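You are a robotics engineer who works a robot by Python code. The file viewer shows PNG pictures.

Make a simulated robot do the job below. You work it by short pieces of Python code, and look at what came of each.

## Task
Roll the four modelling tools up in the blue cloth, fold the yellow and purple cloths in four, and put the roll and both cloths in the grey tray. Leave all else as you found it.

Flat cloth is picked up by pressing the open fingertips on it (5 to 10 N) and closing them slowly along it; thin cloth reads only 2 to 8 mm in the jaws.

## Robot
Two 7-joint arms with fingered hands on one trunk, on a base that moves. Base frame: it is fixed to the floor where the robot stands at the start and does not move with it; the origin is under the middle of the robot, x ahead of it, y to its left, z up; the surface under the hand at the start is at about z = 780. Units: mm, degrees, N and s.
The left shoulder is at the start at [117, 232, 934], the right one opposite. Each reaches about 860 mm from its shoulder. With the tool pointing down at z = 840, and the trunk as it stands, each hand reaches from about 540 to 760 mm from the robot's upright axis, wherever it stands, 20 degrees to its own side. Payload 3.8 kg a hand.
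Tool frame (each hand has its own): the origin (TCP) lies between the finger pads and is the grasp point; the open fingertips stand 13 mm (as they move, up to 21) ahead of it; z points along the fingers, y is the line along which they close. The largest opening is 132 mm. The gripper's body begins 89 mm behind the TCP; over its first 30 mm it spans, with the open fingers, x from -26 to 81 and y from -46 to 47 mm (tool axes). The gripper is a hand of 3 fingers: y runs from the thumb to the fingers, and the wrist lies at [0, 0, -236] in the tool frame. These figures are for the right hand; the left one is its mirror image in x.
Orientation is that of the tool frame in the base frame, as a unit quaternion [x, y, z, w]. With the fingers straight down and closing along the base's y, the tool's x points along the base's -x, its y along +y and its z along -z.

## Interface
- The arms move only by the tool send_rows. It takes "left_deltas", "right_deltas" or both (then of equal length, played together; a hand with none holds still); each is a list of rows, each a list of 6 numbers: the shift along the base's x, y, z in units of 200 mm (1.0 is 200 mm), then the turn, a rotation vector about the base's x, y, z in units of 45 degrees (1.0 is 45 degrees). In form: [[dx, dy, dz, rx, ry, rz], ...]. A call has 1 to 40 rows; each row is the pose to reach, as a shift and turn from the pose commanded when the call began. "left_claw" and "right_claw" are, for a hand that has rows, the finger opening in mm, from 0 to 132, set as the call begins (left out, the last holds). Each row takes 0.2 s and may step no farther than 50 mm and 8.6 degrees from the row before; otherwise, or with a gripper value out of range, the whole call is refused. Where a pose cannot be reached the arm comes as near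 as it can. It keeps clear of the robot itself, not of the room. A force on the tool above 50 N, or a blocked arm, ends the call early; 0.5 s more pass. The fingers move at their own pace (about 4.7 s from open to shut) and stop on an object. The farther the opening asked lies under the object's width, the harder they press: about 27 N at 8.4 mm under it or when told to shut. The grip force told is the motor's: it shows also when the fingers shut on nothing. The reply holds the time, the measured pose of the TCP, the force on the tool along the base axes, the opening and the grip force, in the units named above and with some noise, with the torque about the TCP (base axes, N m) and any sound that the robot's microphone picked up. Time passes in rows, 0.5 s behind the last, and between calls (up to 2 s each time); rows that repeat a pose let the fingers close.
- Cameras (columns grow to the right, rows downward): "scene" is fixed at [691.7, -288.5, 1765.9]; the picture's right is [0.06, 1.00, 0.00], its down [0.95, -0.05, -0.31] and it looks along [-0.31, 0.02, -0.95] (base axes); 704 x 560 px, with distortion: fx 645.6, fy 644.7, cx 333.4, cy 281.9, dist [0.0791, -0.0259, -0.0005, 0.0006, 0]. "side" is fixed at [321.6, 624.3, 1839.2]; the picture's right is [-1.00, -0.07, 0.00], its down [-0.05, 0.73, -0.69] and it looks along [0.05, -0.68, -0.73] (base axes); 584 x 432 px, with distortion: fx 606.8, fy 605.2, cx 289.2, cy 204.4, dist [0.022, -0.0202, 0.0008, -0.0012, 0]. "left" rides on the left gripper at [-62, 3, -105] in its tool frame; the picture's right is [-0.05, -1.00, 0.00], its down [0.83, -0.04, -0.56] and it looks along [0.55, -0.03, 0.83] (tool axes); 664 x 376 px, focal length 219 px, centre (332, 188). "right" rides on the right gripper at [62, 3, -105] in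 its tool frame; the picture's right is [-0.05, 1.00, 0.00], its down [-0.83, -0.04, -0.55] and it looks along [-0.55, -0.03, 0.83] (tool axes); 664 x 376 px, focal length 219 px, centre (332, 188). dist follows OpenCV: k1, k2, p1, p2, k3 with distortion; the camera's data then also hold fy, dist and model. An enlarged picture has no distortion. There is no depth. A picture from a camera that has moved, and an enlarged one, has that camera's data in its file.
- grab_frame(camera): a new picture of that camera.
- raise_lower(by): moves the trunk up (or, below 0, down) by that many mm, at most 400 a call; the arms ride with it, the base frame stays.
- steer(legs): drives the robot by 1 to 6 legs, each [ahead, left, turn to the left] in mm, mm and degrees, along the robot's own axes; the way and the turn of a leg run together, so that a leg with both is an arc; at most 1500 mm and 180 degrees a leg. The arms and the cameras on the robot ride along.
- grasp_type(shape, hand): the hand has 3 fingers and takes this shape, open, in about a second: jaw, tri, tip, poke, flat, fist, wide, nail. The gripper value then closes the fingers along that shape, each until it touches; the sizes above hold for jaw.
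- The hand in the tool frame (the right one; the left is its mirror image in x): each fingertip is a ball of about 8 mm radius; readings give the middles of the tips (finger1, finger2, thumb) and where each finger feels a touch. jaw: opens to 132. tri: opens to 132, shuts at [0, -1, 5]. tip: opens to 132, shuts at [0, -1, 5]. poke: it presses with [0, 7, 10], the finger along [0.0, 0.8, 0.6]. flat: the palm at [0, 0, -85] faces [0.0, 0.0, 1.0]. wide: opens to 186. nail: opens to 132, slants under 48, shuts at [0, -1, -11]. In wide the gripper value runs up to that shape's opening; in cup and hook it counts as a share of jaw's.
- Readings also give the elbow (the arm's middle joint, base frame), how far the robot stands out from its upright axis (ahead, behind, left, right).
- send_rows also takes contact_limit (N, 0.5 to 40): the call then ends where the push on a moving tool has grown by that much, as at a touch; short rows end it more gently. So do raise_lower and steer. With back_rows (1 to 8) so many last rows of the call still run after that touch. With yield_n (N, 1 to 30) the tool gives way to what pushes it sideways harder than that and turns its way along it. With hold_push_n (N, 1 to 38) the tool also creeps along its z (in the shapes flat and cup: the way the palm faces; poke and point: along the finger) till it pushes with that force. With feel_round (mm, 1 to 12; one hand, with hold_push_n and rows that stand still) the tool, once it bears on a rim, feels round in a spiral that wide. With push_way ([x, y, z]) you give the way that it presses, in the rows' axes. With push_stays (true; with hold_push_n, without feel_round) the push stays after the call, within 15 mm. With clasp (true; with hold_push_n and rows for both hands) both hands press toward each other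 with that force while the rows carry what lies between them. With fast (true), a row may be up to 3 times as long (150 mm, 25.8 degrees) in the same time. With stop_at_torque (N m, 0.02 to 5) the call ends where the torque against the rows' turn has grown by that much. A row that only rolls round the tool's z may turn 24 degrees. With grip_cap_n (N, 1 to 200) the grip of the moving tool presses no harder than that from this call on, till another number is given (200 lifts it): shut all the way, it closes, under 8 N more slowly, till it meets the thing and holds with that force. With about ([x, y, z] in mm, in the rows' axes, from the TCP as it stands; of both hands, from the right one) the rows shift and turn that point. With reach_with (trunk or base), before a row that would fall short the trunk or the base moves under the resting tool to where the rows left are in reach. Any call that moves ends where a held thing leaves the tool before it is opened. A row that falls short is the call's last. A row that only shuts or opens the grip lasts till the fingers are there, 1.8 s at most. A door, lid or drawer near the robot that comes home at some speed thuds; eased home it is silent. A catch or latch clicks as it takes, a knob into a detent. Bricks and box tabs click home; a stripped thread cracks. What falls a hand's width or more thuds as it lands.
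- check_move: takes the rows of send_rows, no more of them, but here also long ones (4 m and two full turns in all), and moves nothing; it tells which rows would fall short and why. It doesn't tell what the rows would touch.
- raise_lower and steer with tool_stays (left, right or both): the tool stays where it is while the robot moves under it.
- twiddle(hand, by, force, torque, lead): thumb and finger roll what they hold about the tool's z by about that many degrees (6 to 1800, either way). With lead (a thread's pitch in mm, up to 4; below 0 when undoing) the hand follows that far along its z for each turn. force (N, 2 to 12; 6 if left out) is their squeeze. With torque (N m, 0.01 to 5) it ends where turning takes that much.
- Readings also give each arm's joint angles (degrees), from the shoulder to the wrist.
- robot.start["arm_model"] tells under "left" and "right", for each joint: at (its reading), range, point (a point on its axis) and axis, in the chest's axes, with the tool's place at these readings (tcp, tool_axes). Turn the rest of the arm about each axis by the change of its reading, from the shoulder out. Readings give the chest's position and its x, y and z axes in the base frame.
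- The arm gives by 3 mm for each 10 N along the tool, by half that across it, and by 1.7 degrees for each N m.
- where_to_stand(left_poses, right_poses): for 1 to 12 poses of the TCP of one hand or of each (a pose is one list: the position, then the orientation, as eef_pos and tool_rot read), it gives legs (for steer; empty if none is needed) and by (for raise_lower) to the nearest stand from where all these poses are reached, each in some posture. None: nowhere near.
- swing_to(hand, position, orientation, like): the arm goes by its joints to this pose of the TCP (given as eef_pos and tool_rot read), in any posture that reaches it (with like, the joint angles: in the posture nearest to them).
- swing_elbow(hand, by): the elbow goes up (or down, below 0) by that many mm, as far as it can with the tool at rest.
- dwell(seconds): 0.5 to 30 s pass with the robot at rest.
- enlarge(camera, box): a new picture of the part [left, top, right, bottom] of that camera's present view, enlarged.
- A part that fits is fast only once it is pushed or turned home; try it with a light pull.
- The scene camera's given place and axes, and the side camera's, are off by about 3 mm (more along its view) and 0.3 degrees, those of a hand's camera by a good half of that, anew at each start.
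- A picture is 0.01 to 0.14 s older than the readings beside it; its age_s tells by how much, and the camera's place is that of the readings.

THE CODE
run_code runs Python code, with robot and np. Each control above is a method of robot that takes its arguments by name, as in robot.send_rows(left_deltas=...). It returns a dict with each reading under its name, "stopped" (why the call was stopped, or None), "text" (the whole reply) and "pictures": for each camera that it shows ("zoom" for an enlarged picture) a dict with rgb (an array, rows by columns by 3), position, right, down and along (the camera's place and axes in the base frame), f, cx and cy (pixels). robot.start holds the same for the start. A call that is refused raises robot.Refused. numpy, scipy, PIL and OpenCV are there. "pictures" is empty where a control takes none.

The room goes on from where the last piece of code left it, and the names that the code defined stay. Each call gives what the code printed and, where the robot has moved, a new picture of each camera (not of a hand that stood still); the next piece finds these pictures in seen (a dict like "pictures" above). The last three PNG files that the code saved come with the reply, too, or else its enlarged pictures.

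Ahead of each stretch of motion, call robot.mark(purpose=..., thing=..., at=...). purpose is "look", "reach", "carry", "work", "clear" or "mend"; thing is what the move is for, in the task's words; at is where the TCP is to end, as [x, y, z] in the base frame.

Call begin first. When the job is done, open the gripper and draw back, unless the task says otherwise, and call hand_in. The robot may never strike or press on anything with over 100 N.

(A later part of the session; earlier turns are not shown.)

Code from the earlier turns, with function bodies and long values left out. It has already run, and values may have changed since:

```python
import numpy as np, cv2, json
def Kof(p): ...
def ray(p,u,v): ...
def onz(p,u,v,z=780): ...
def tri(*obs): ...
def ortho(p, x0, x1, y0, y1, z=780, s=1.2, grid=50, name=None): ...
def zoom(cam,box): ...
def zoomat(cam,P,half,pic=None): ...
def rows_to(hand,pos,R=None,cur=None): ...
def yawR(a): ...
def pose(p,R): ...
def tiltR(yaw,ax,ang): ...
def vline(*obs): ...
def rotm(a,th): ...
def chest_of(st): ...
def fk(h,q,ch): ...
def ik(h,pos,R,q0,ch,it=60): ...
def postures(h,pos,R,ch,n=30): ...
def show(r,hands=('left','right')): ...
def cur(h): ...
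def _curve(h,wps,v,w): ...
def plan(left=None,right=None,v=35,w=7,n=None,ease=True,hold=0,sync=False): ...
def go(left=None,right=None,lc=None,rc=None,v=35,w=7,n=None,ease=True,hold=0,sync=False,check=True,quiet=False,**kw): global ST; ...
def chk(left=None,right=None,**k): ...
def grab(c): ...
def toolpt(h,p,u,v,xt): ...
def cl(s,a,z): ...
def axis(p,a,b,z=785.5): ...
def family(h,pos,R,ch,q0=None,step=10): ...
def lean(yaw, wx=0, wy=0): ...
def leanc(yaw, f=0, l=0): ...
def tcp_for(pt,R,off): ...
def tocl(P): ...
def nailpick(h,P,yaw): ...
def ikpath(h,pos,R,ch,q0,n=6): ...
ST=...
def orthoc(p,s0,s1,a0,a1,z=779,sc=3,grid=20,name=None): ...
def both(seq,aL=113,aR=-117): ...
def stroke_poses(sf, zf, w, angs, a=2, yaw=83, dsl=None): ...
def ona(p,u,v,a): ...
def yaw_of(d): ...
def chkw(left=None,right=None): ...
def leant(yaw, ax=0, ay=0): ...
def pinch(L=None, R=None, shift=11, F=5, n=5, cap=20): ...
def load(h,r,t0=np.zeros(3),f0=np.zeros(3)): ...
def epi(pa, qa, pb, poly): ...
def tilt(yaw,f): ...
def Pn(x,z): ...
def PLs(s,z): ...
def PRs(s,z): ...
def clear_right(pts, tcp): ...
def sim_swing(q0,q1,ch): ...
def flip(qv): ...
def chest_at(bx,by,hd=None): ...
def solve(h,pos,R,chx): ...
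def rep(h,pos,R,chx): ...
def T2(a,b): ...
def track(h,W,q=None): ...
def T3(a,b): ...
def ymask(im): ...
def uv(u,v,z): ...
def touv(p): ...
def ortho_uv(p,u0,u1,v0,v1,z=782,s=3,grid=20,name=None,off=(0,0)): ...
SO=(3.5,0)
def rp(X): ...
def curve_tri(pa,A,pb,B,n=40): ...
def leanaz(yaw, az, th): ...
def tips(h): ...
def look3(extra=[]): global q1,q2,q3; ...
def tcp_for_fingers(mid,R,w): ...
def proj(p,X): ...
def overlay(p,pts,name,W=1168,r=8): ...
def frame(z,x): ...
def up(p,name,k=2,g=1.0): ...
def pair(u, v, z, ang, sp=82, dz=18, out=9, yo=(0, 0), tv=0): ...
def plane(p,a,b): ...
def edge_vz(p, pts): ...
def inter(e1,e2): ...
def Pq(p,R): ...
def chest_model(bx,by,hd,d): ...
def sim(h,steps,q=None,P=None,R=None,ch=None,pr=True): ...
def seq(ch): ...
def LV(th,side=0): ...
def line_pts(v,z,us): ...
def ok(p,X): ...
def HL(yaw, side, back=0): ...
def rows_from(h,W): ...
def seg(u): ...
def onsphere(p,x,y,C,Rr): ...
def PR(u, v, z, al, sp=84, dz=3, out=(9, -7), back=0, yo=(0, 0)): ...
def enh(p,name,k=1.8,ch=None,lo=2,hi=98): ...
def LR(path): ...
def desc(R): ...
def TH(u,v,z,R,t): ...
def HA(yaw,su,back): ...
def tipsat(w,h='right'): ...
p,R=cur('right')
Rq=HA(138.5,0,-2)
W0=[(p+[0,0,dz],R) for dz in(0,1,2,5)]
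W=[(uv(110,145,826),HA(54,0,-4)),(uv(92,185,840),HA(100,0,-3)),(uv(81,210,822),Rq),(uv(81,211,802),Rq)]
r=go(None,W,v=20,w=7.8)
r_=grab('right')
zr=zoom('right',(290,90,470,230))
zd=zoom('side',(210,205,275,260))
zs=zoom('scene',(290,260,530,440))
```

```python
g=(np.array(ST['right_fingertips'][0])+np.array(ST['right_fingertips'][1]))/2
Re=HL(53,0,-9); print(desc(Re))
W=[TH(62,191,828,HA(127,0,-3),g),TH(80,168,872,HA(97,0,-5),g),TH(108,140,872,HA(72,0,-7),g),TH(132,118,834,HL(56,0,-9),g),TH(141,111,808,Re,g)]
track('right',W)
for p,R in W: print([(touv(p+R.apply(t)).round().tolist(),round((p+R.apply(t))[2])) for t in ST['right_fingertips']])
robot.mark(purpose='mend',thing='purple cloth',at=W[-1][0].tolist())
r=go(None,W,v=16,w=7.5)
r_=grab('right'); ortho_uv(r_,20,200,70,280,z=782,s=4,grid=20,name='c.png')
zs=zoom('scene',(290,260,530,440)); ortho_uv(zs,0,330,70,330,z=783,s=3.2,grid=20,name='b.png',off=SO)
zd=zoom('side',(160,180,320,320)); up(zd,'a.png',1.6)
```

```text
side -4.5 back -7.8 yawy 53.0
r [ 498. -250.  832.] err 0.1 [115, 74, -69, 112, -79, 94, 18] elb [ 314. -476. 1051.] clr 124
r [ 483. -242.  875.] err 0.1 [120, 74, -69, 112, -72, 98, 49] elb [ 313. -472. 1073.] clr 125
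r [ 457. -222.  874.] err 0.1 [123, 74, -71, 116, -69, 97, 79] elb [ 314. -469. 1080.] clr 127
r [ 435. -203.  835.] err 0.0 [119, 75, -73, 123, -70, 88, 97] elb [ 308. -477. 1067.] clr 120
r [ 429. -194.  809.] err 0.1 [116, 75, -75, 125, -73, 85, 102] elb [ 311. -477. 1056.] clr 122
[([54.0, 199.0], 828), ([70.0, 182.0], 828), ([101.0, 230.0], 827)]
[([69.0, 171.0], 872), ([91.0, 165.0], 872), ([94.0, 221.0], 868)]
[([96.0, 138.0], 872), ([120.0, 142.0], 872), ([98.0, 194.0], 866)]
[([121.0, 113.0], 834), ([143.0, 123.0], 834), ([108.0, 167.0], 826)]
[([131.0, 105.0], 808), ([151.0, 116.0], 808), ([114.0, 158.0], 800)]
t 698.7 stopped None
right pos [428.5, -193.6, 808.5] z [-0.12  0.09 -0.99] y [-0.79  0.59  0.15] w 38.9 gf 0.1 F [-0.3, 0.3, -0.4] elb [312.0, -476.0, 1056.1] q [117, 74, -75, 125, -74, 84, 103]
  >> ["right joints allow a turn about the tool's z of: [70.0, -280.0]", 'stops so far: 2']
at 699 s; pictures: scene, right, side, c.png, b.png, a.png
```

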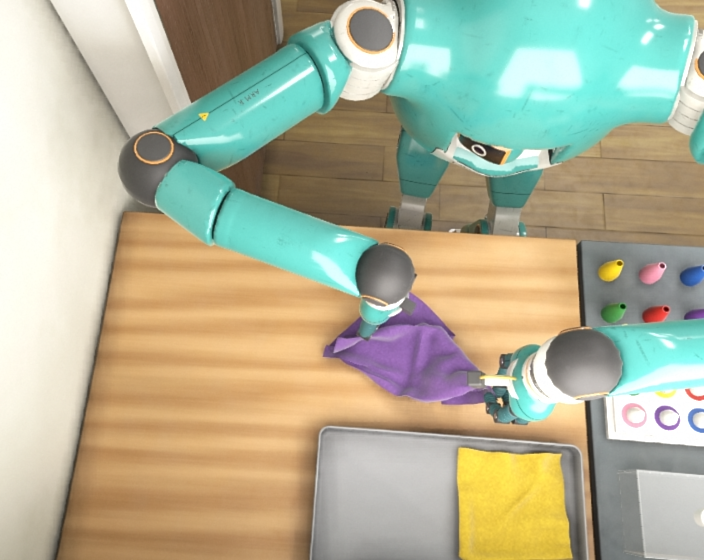

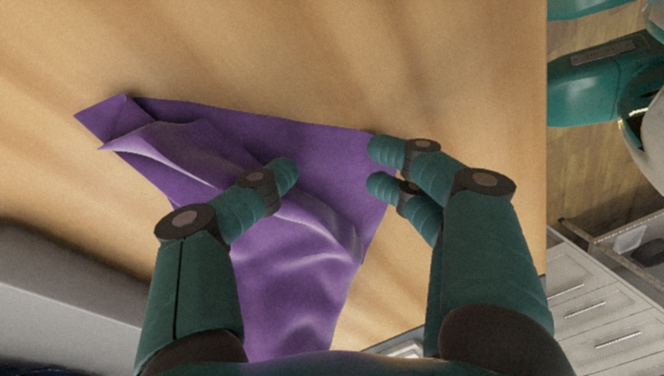

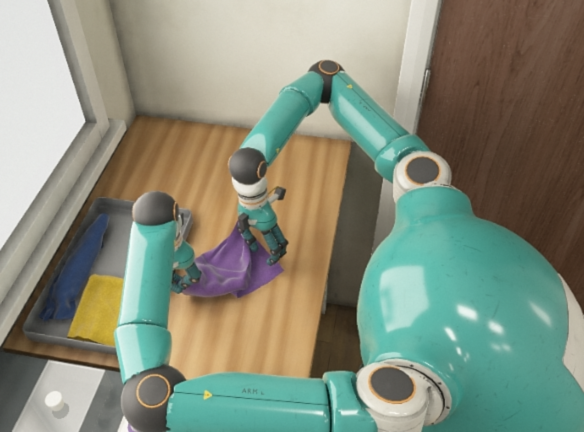

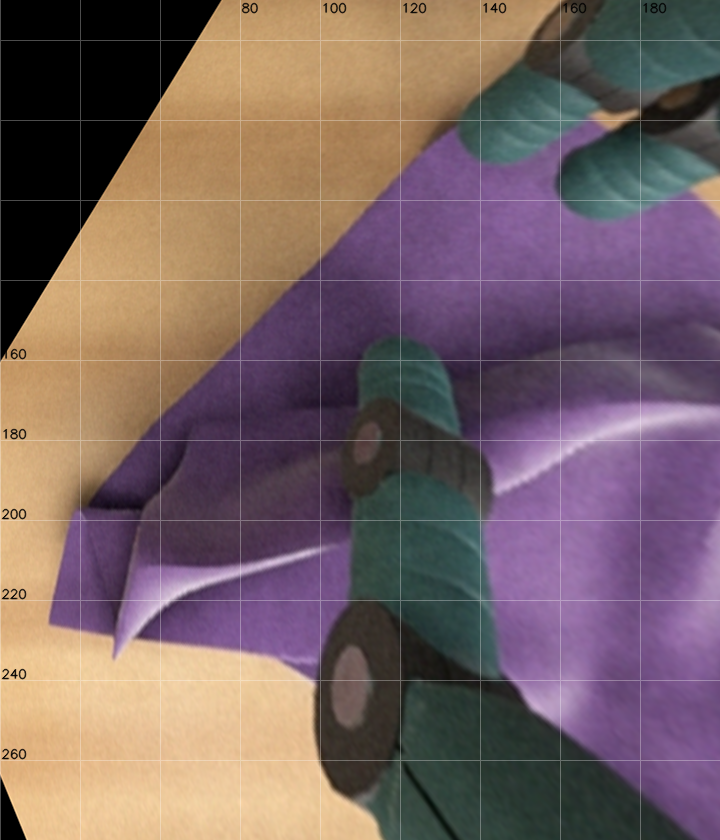

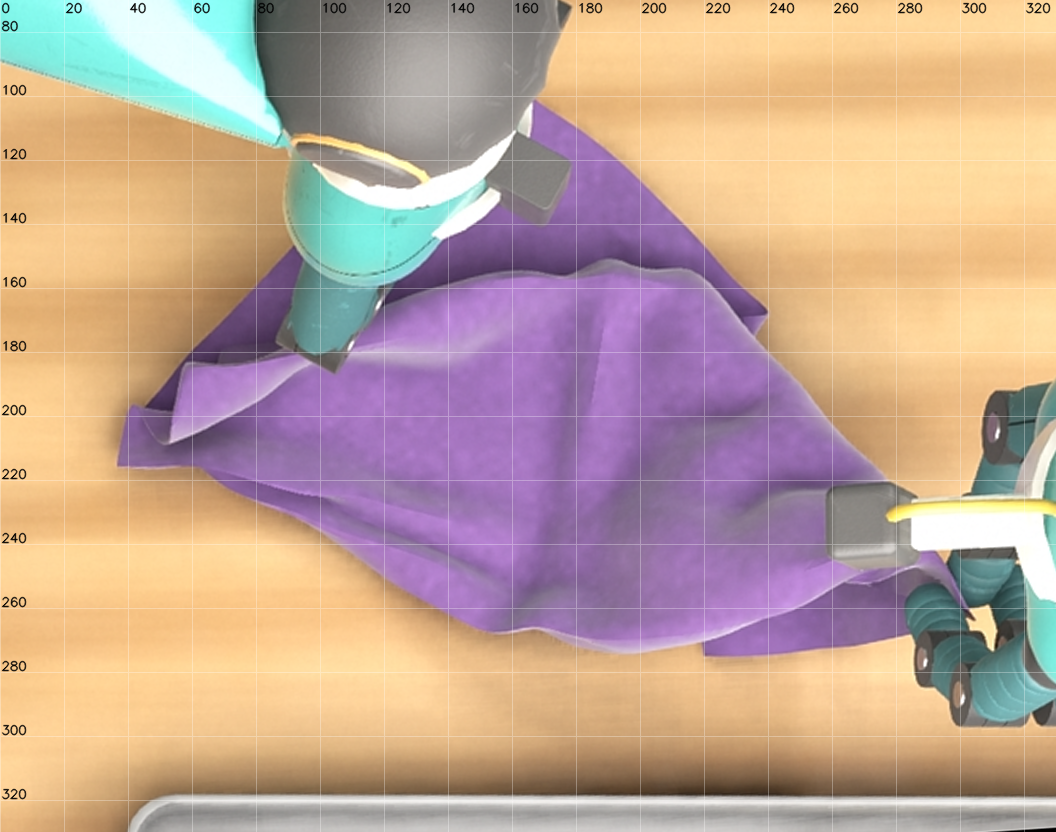

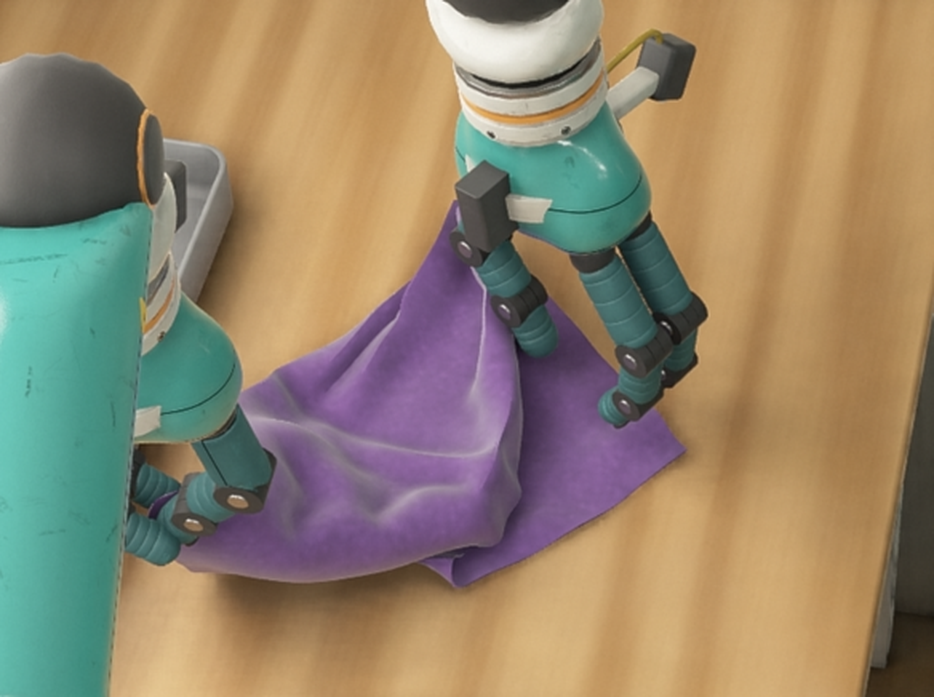

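```python
zr=zoom('right',(60,70,280,210)); up(zr,'b.png',1.7,g=0.75)
zs=zoom('scene',(312,315,392,379)); up(zs,'c.png',1.5,g=1.0)
zd=zoom('side',(215,210,275,260)); up(zd,'a.png',1.8,g=0.8)
```

```text
at 699 s; pictures: b.png, c.png, a.png
```

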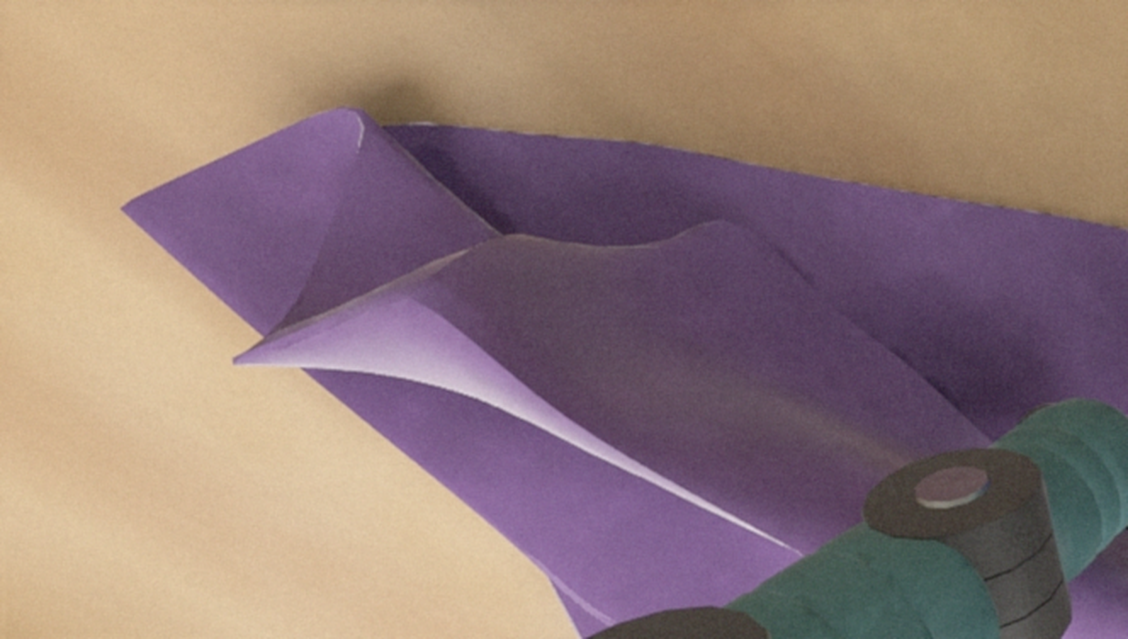

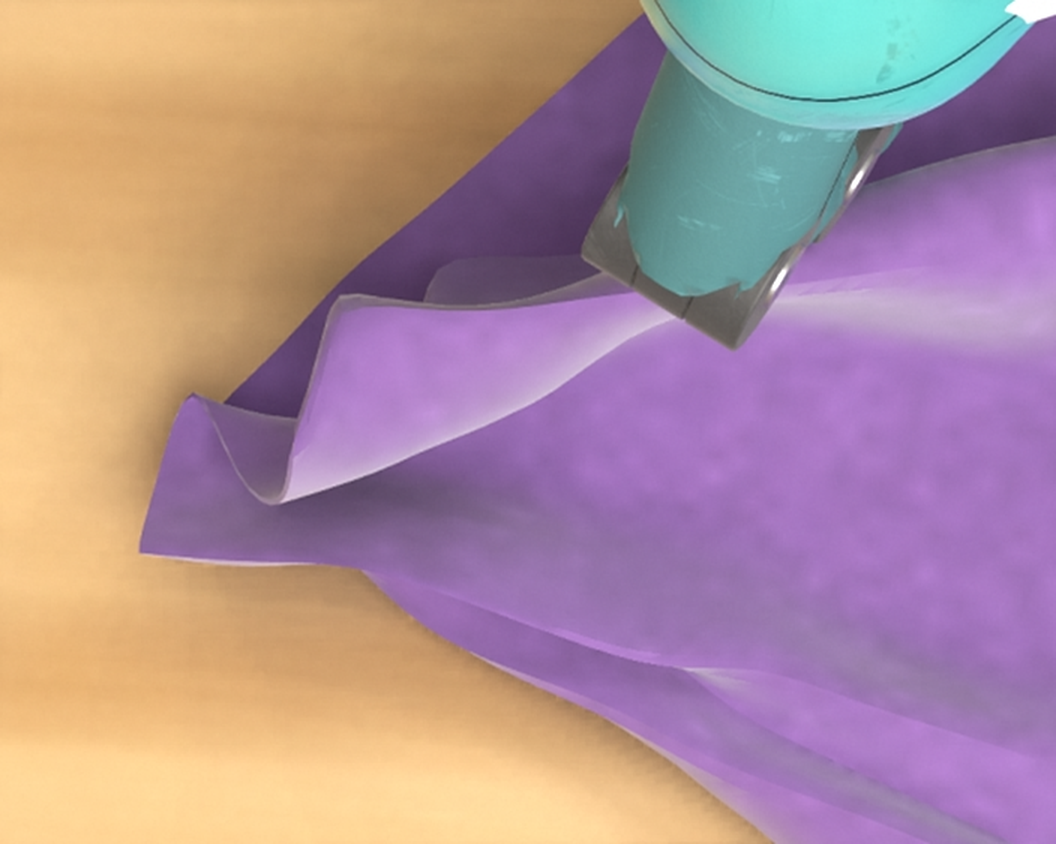

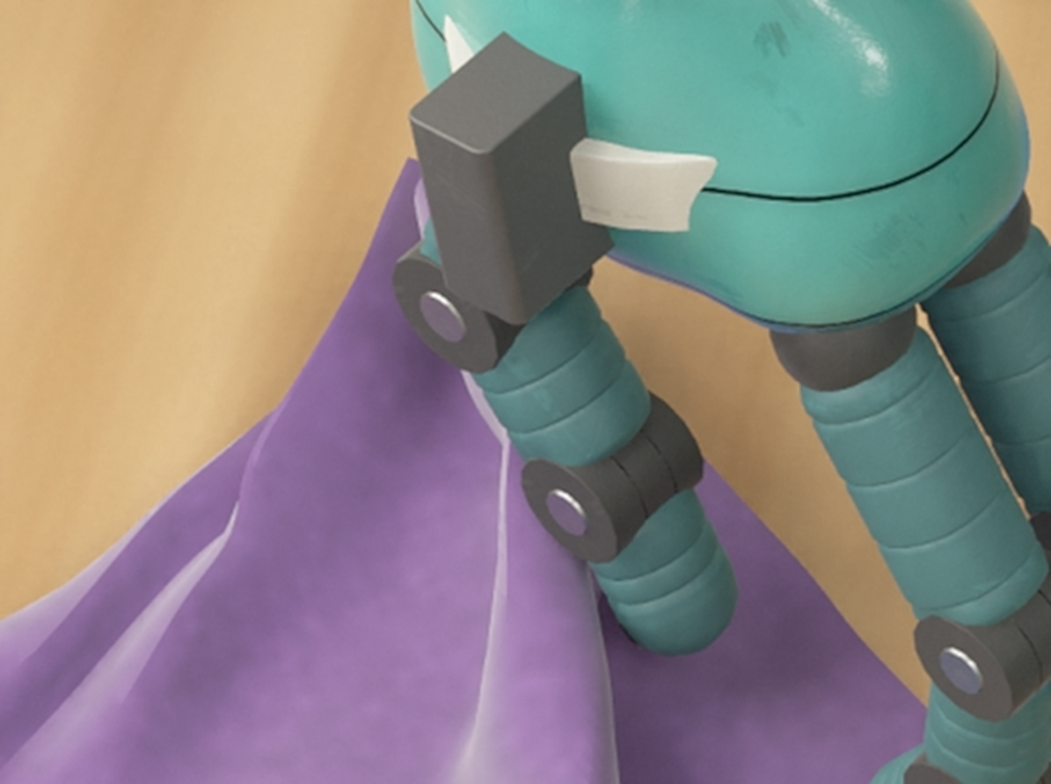

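```python
zs_c=dict(zs); zs_c['position']=np.array(zs['position'])+[SO[0],SO[1],0]
for nm,a,b in [('A',(122,208),(140,552)),('B',(345,108),(192,395)),('C apex',(233,360),(282,502)),('D',(410,292),(342,297)),('D2',(505,235),(342,297)),('E',(722,220),(440,265)),('crest end',(800,552),(680,318))]:
    print(nm,rp(tri((zr,a[0]/1.7,a[1]/1.7),(zs_c,b[0]/1.5,b[1]/1.5))))
```

```text
A ([36.0, 217.0], np.float64(792.4), [1.0, 1.0])
B ([40.0, 197.0], np.float64(784.6), [1.2, 1.2])
C apex ([53.0, 213.0], np.float64(805.4), [0.8, 0.8])
D ([58.0, 190.0], np.float64(811.1), [0.7, 0.7])
D2 ([58.0, 187.0], np.float64(798.1), [0.5, 0.5])
E ([69.0, 178.0], np.float64(778.5), [0.5, 0.5])
crest end ([99.0, 189.0], np.float64(806.5), [1.1, 1.1])
at 699 s; pictures: none, as the robot has not moved
```

```python
p,R=cur('right'); Rp_=HA(95,0,-3)
W=[(p+[0,0,22],R),(uv(100,166,842),HA(72,-2,-5)),(uv(71,196,830),Rp_),(uv(70,196,804),Rp_)]
track('right',W)
robot.mark(purpose='reach',thing='purple cloth',at=W[-1][0].tolist())
r=go(None,W,v=18,w=7.5)
print([ (touv(t).round(0).tolist(),round(t[2])) for t in tips('right')])
zr=zoom('right',(220,80,460,240)); up(zr,'b.png',1.7,g=0.75)
zd=zoom('side',(205,205,285,270)); up(zd,'a.png',1.8,g=0.8)
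```

```text
r [ 428. -194.  830.] err 0.0 [119, 75, -73, 125, -71, 87, 103] elb [ 310. -476. 1066.] clr 122
r [ 456. -225.  842.] err 0.0 [119, 76, -72, 120, -73, 91, 78] elb [ 303. -480. 1067.] clr 116
r [ 482. -258.  830.] err 0.0 [116, 77, -72, 116, -77, 92, 50] elb [ 299. -485. 1059.] clr 111
r [ 482. -259.  804.] err 0.1 [113, 77, -73, 116, -80, 89, 50] elb [ 299. -487. 1049.] clr 111
t 701.2 stopped None
right pos [482.0, -259.7, 803.9] z [-0.05  0.01 -1.  ] y [-0.99 -0.09  0.05] w 38.9 gf 0.0 F [-0.4, 0.3, -0.5] elb [299.0, -486.9, 1049.9] q [114, 77, -74, 116, -80, 89, 50]
  >> ["right joints allow a turn about the tool's z of: [120.0, -220.0]", 'stops so far: 2']
[([52.0, 172.0], 800), ([74.0, 166.0], 800), ([75.0, 223.0], 798)]
at 701 s; pictures: scene, right, side, b.png, a.png
```

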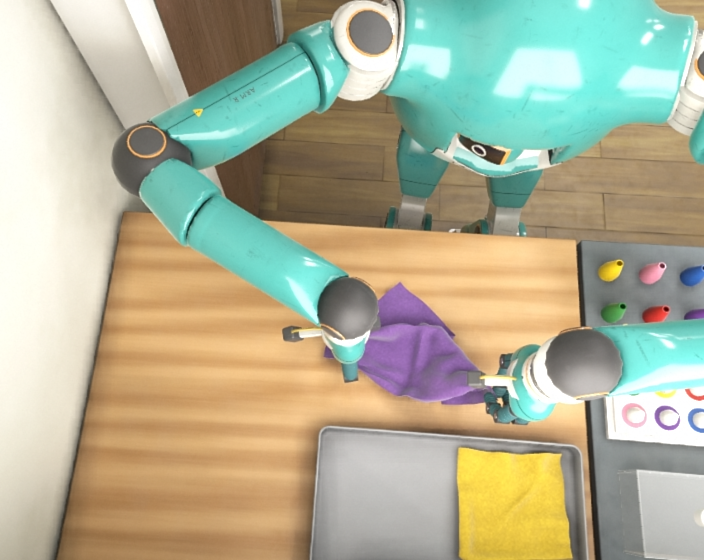

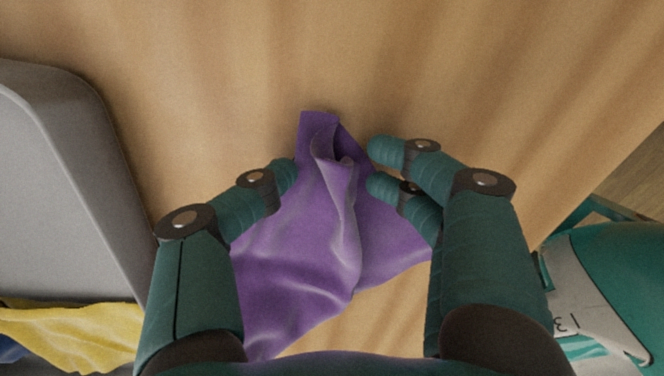

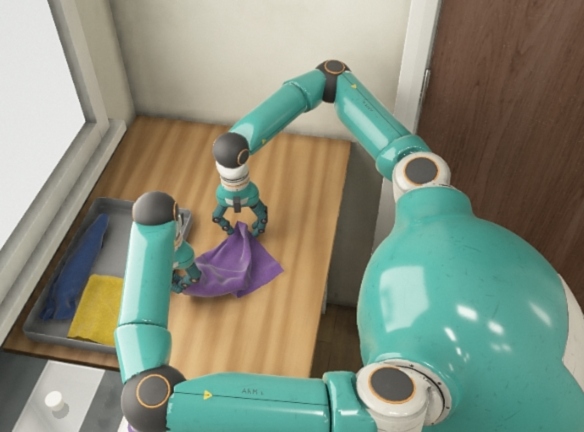

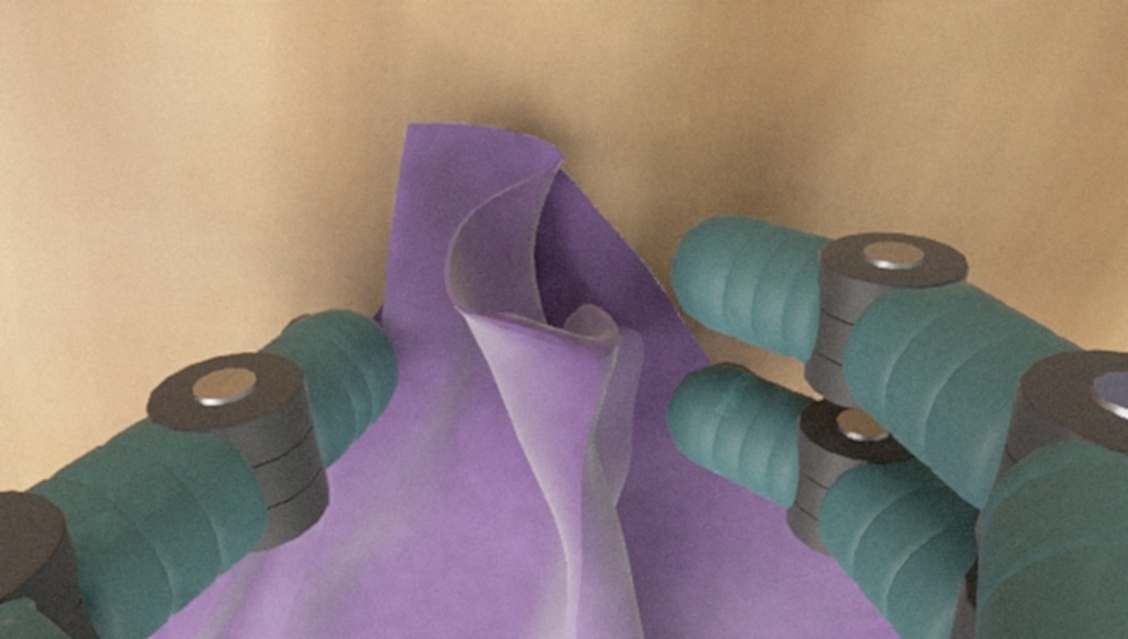

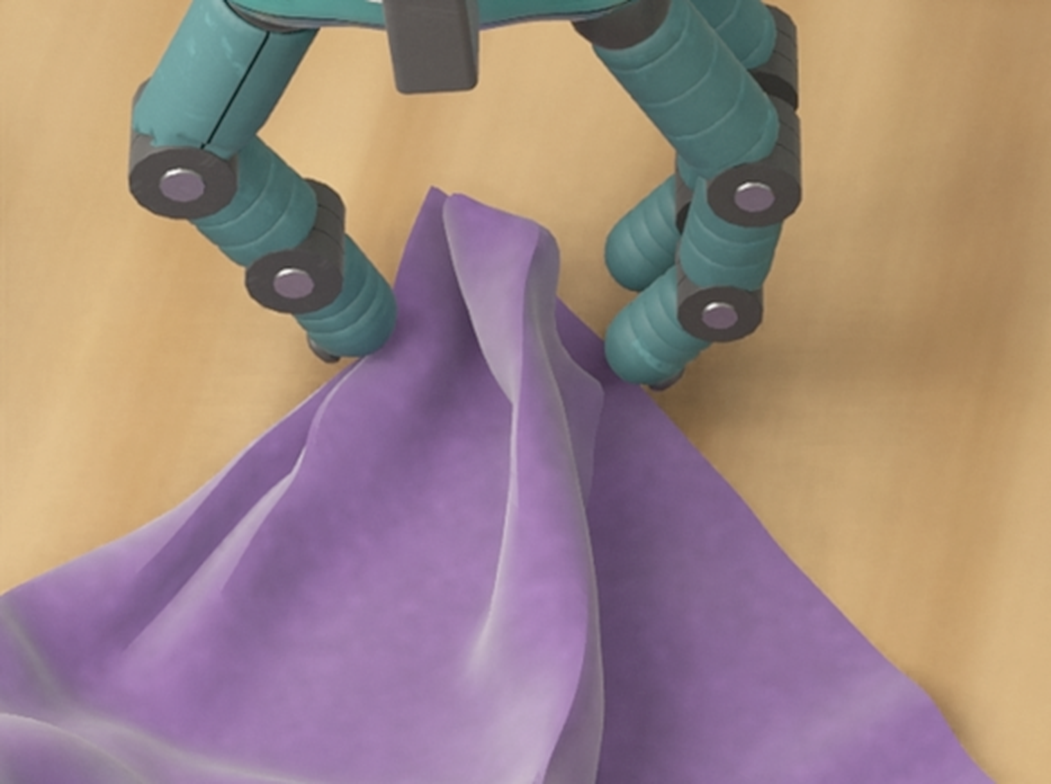

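```python
p,R=cur('right')
robot.mark(purpose='reach',thing='purple cloth',at=(p+[0,0,1]).tolist())
r=robot.send_rows(right_deltas=rows_from('right',[(uv(69,196,805),Rp_)]*9),right_claw=0,grip_cap_n=20); ST.update(r); show(r,['right']); print(ST['right_fingertips'])
W=[(uv(70,196,830),HA(88,0,-4)),(uv(76,188,868),HA(62,0,-6))]
robot.mark(purpose='mend',thing='purple cloth',at=W[-1][0].tolist())
r=go(None,W,v=16,w=7); print(ST['right_fingertips'])
r_=grab('right'); ortho_uv(r_,20,200,70,280,z=782,s=4,grid=20,name='c.png')
zr=zoom('right',(200,40,520,260)); up(zr,'b.png',1.6,g=0.8)
zd=zoom('side',(160,180,320,320)); up(zd,'a.png',1.6)
```

```text
t 703.5 stopped None
right pos [481.7, -259.1, 805.8] z [-0.05  0.01 -1.  ] y [-0.99 -0.09  0.05] w 0.0 gf 19.7 F [-0.5, 0.3, -0.3] elb [298.9, -487.1, 1051.0] q [114, 77, -74, 116, -80, 89, 50]
[[12.8, 4.8, 7.2], [-12.5, 4.1, 6.4], [-0.3, -6.6, 5.6]]
t 705.4 stopped None
right pos [475.2, -251.3, 867.5] z [-0.1   0.01 -0.99] y [-0.88  0.47  0.1 ] w 0.0 gf 20.6 F [-0.4, 0.3, -0.6] elb [302.0, -477.9, 1080.9] q [123, 77, -74, 113, -71, 96, 83]
  >> ["right joints allow a turn about the tool's z of: [90.0, -260.0]", 'stops so far: 2']
[[12.2, 4.4, 5.9], [-12.5, 4.1, 6.4], [-0.1, -6.1, 4.0]]
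at 705 s; pictures: scene, right, side, c.png, b.png, a.png
```

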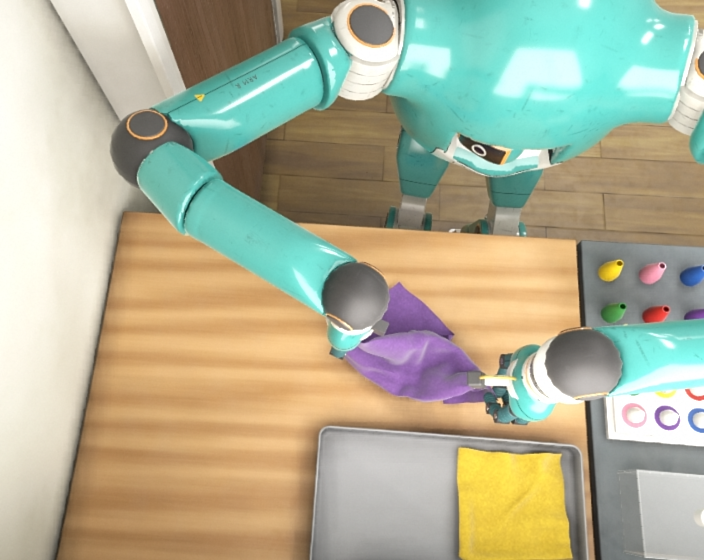

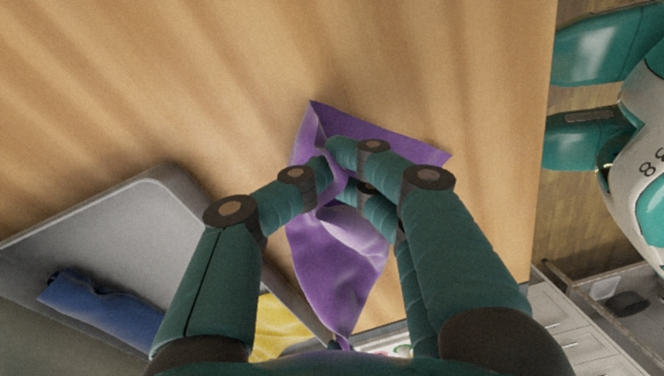

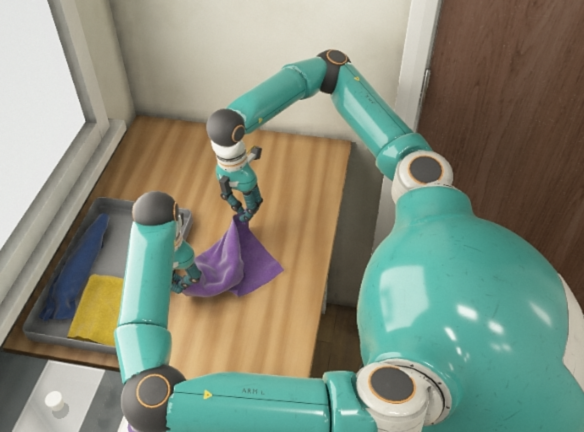

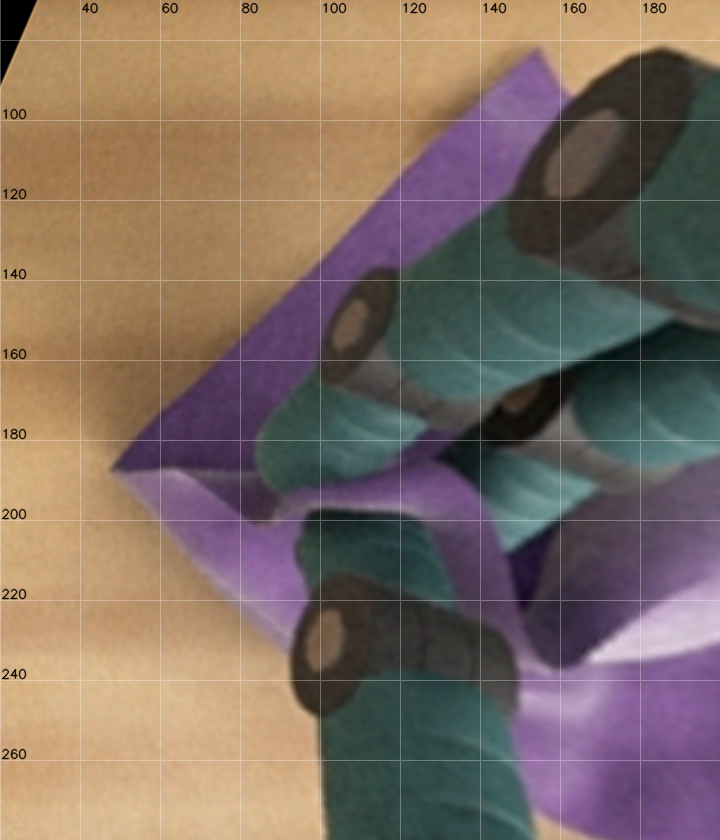

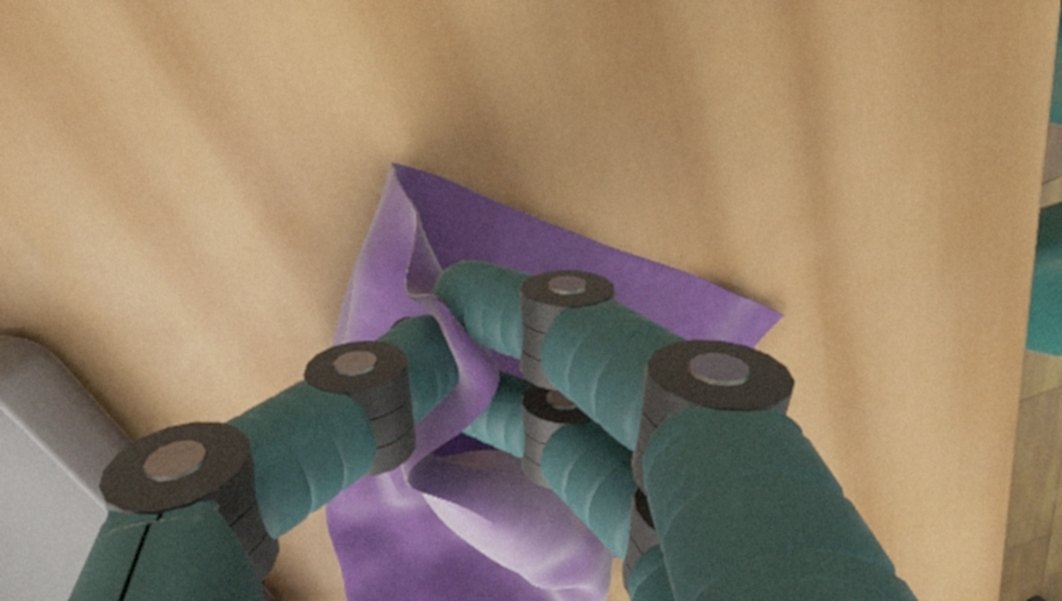

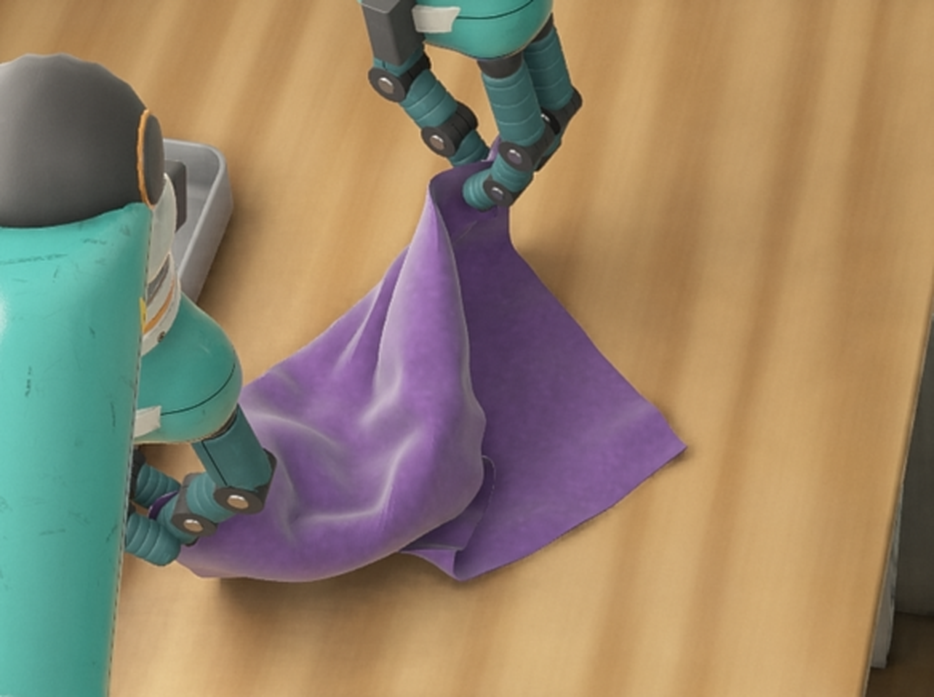

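```python
Re=HA(42,0,-4)
W=[(uv(90,168,848),HA(52,0,-6)),(uv(103,151,821),HA(44,0,-5)),(uv(107,146,805),Re)]
robot.mark(purpose='mend',thing='purple cloth',at=W[-1][0].tolist())
r=go(None,W,v=16)
W0=[(uv(107+du,146-du,z),Re) for du,z in[(0,805),(0,805),(1,805),(2,806),(3,808),(4,812),(5,822),(5,836),(5,850),(5,858)]]
robot.mark(purpose='clear',thing='purple cloth',at=W0[-1][0].tolist())
r=robot.send_rows(right_deltas=rows_from('right',W0),right_claw=40); ST.update(r); show(r,['right'])
r_=grab('right'); ortho_uv(r_,20,200,70,280,z=782,s=4,grid=20,name='c.png')
zs=zoom('scene',(290,260,530,440)); ortho_uv(zs,0,330,70,330,z=783,s=3.2,grid=20,name='b.png',off=SO)
zd=zoom('side',(160,180,320,320)); up(zd,'a.png',1.6)
```

```text
t 707.3 stopped None
right pos [436.6, -216.5, 805.3] z [-0.07  0.01 -1.  ] y [-0.67  0.74  0.06] w 0.0 gf 19.8 F [-0.6, 0.2, -0.4] elb [307.1, -479.2, 1061.9] q [118, 76, -77, 126, -78, 86, 114]
  >> ["right joints allow a turn about the tool's z of: [60.0, -280.0]", 'stops so far: 2']
t 709.8 stopped None
right pos [432.7, -209.9, 858.7] z [-0.07  0.   -1.  ] y [-0.67  0.74  0.05] w 40.7 gf 0.1 F [-0.5, 0.4, -0.8] elb [305.1, -474.0, 1087.0] q [124, 76, -74, 125, -71, 91, 115]
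at 710 s; pictures: scene, right, side, c.png, b.png, a.png
```

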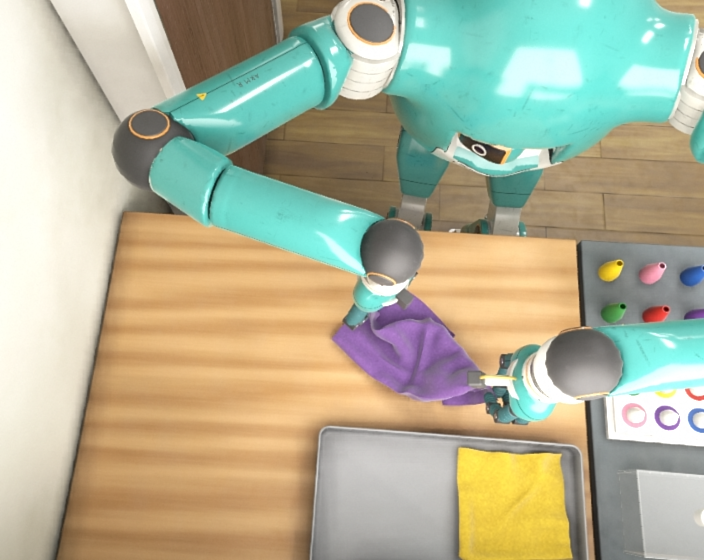

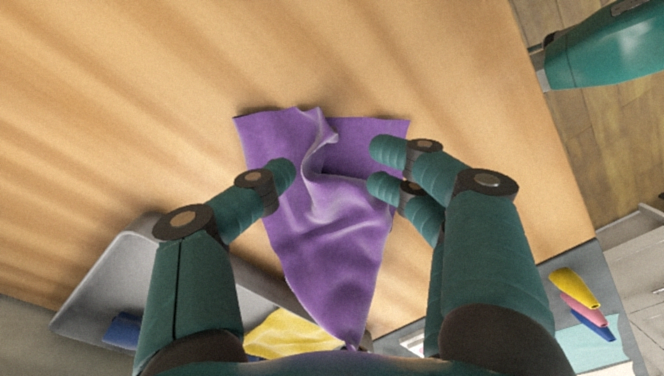

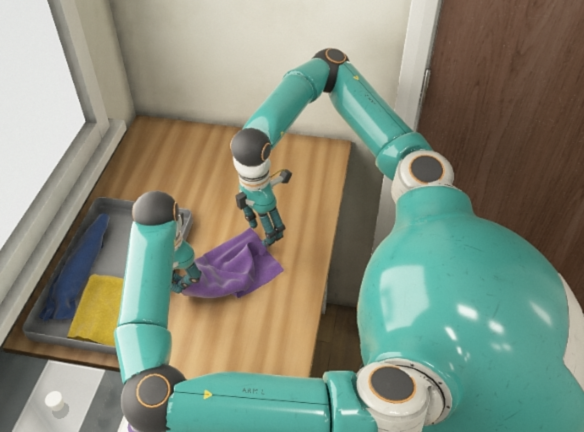

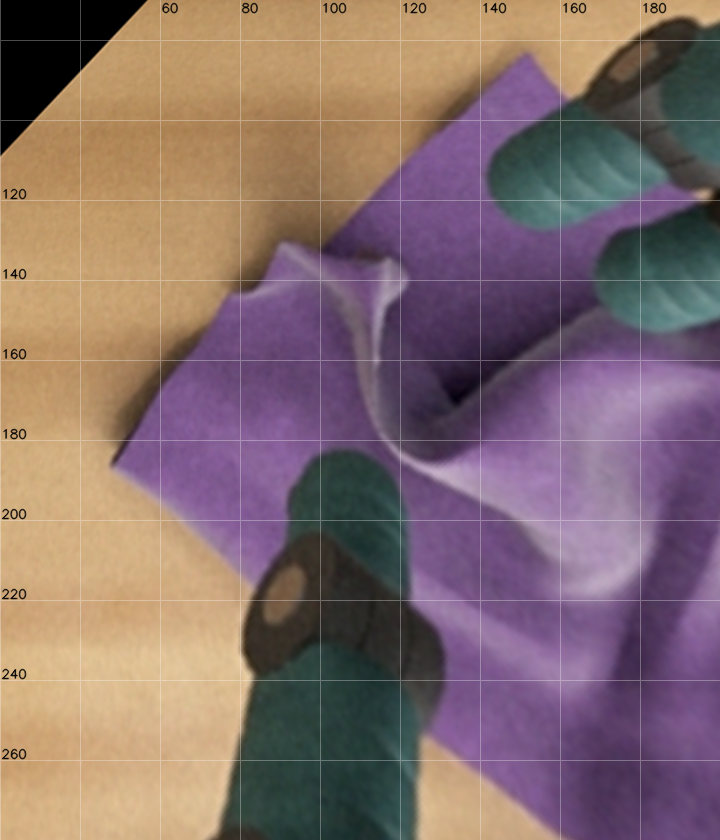

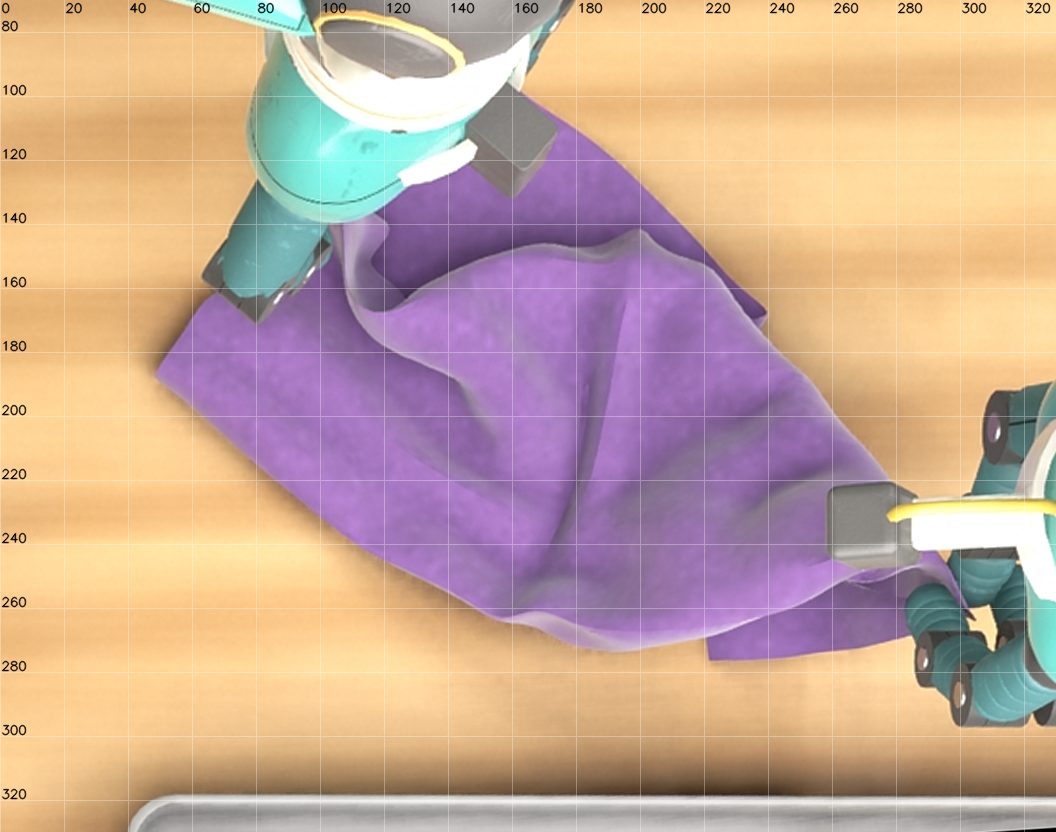

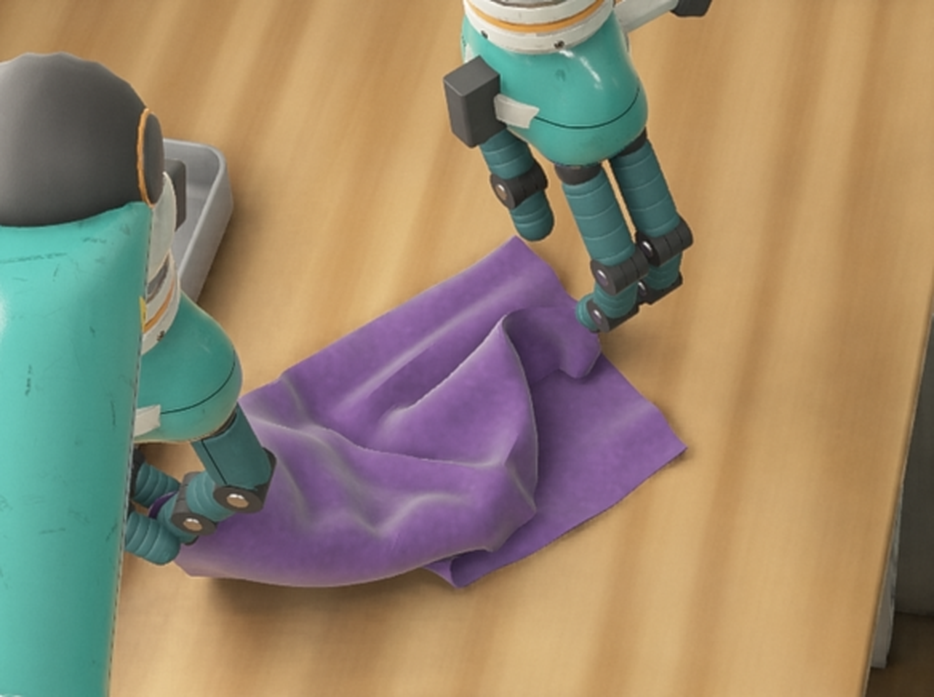

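```python
Rq=HA(132.5,0,-2)
W=[(uv(92,182,858),HA(100,0,-3)),(uv(82,202,835),Rq),(uv(82,202,801),Rq)]
track('right',W)
robot.mark(purpose='reach',thing='purple cloth',at=W[-1][0].tolist())
r=go(None,W,v=20,w=7.8)
print([ (touv(t).round(0).tolist(),round(t[2])) for t in tips('right')])
r_=grab('right'); ortho_uv(r_,20,200,70,280,z=783,s=4,grid=20,name='c.png')
zr=zoom('right',(220,80,460,240)); up(zr,'b.png',1.7,g=0.75)
```

```text
r [ 471. -235.  858.] err 0.0 [119, 76, -70, 118, -74, 94, 49] elb [ 307. -477. 1071.] clr 119
r [ 489. -248.  835.] err 0.0 [115, 75, -69, 115, -79, 93, 14] elb [ 308. -479. 1056.] clr 119
r [ 489. -248.  801.] err 0.1 [112, 74, -71, 116, -82, 89, 14] elb [ 309. -481. 1042.] clr 119
t 713.2 stopped None
right pos [489.3, -247.6, 800.5] z [-0.03  0.   -1.  ] y [-0.74 -0.68  0.02] w 40.7 gf 0.0 F [-0.3, 0.2, -0.7] elb [310.0, -481.0, 1038.9] q [112, 74, -70, 116, -82, 90, 14]
  >> ["right joints allow a turn about the tool's z of: [160.0, -180.0]", 'stops so far: 2']
[([52.0, 194.0], 795), ([68.0, 174.0], 796), ([105.0, 221.0], 796)]
at 713 s; pictures: scene, right, side, c.png, b.png
```

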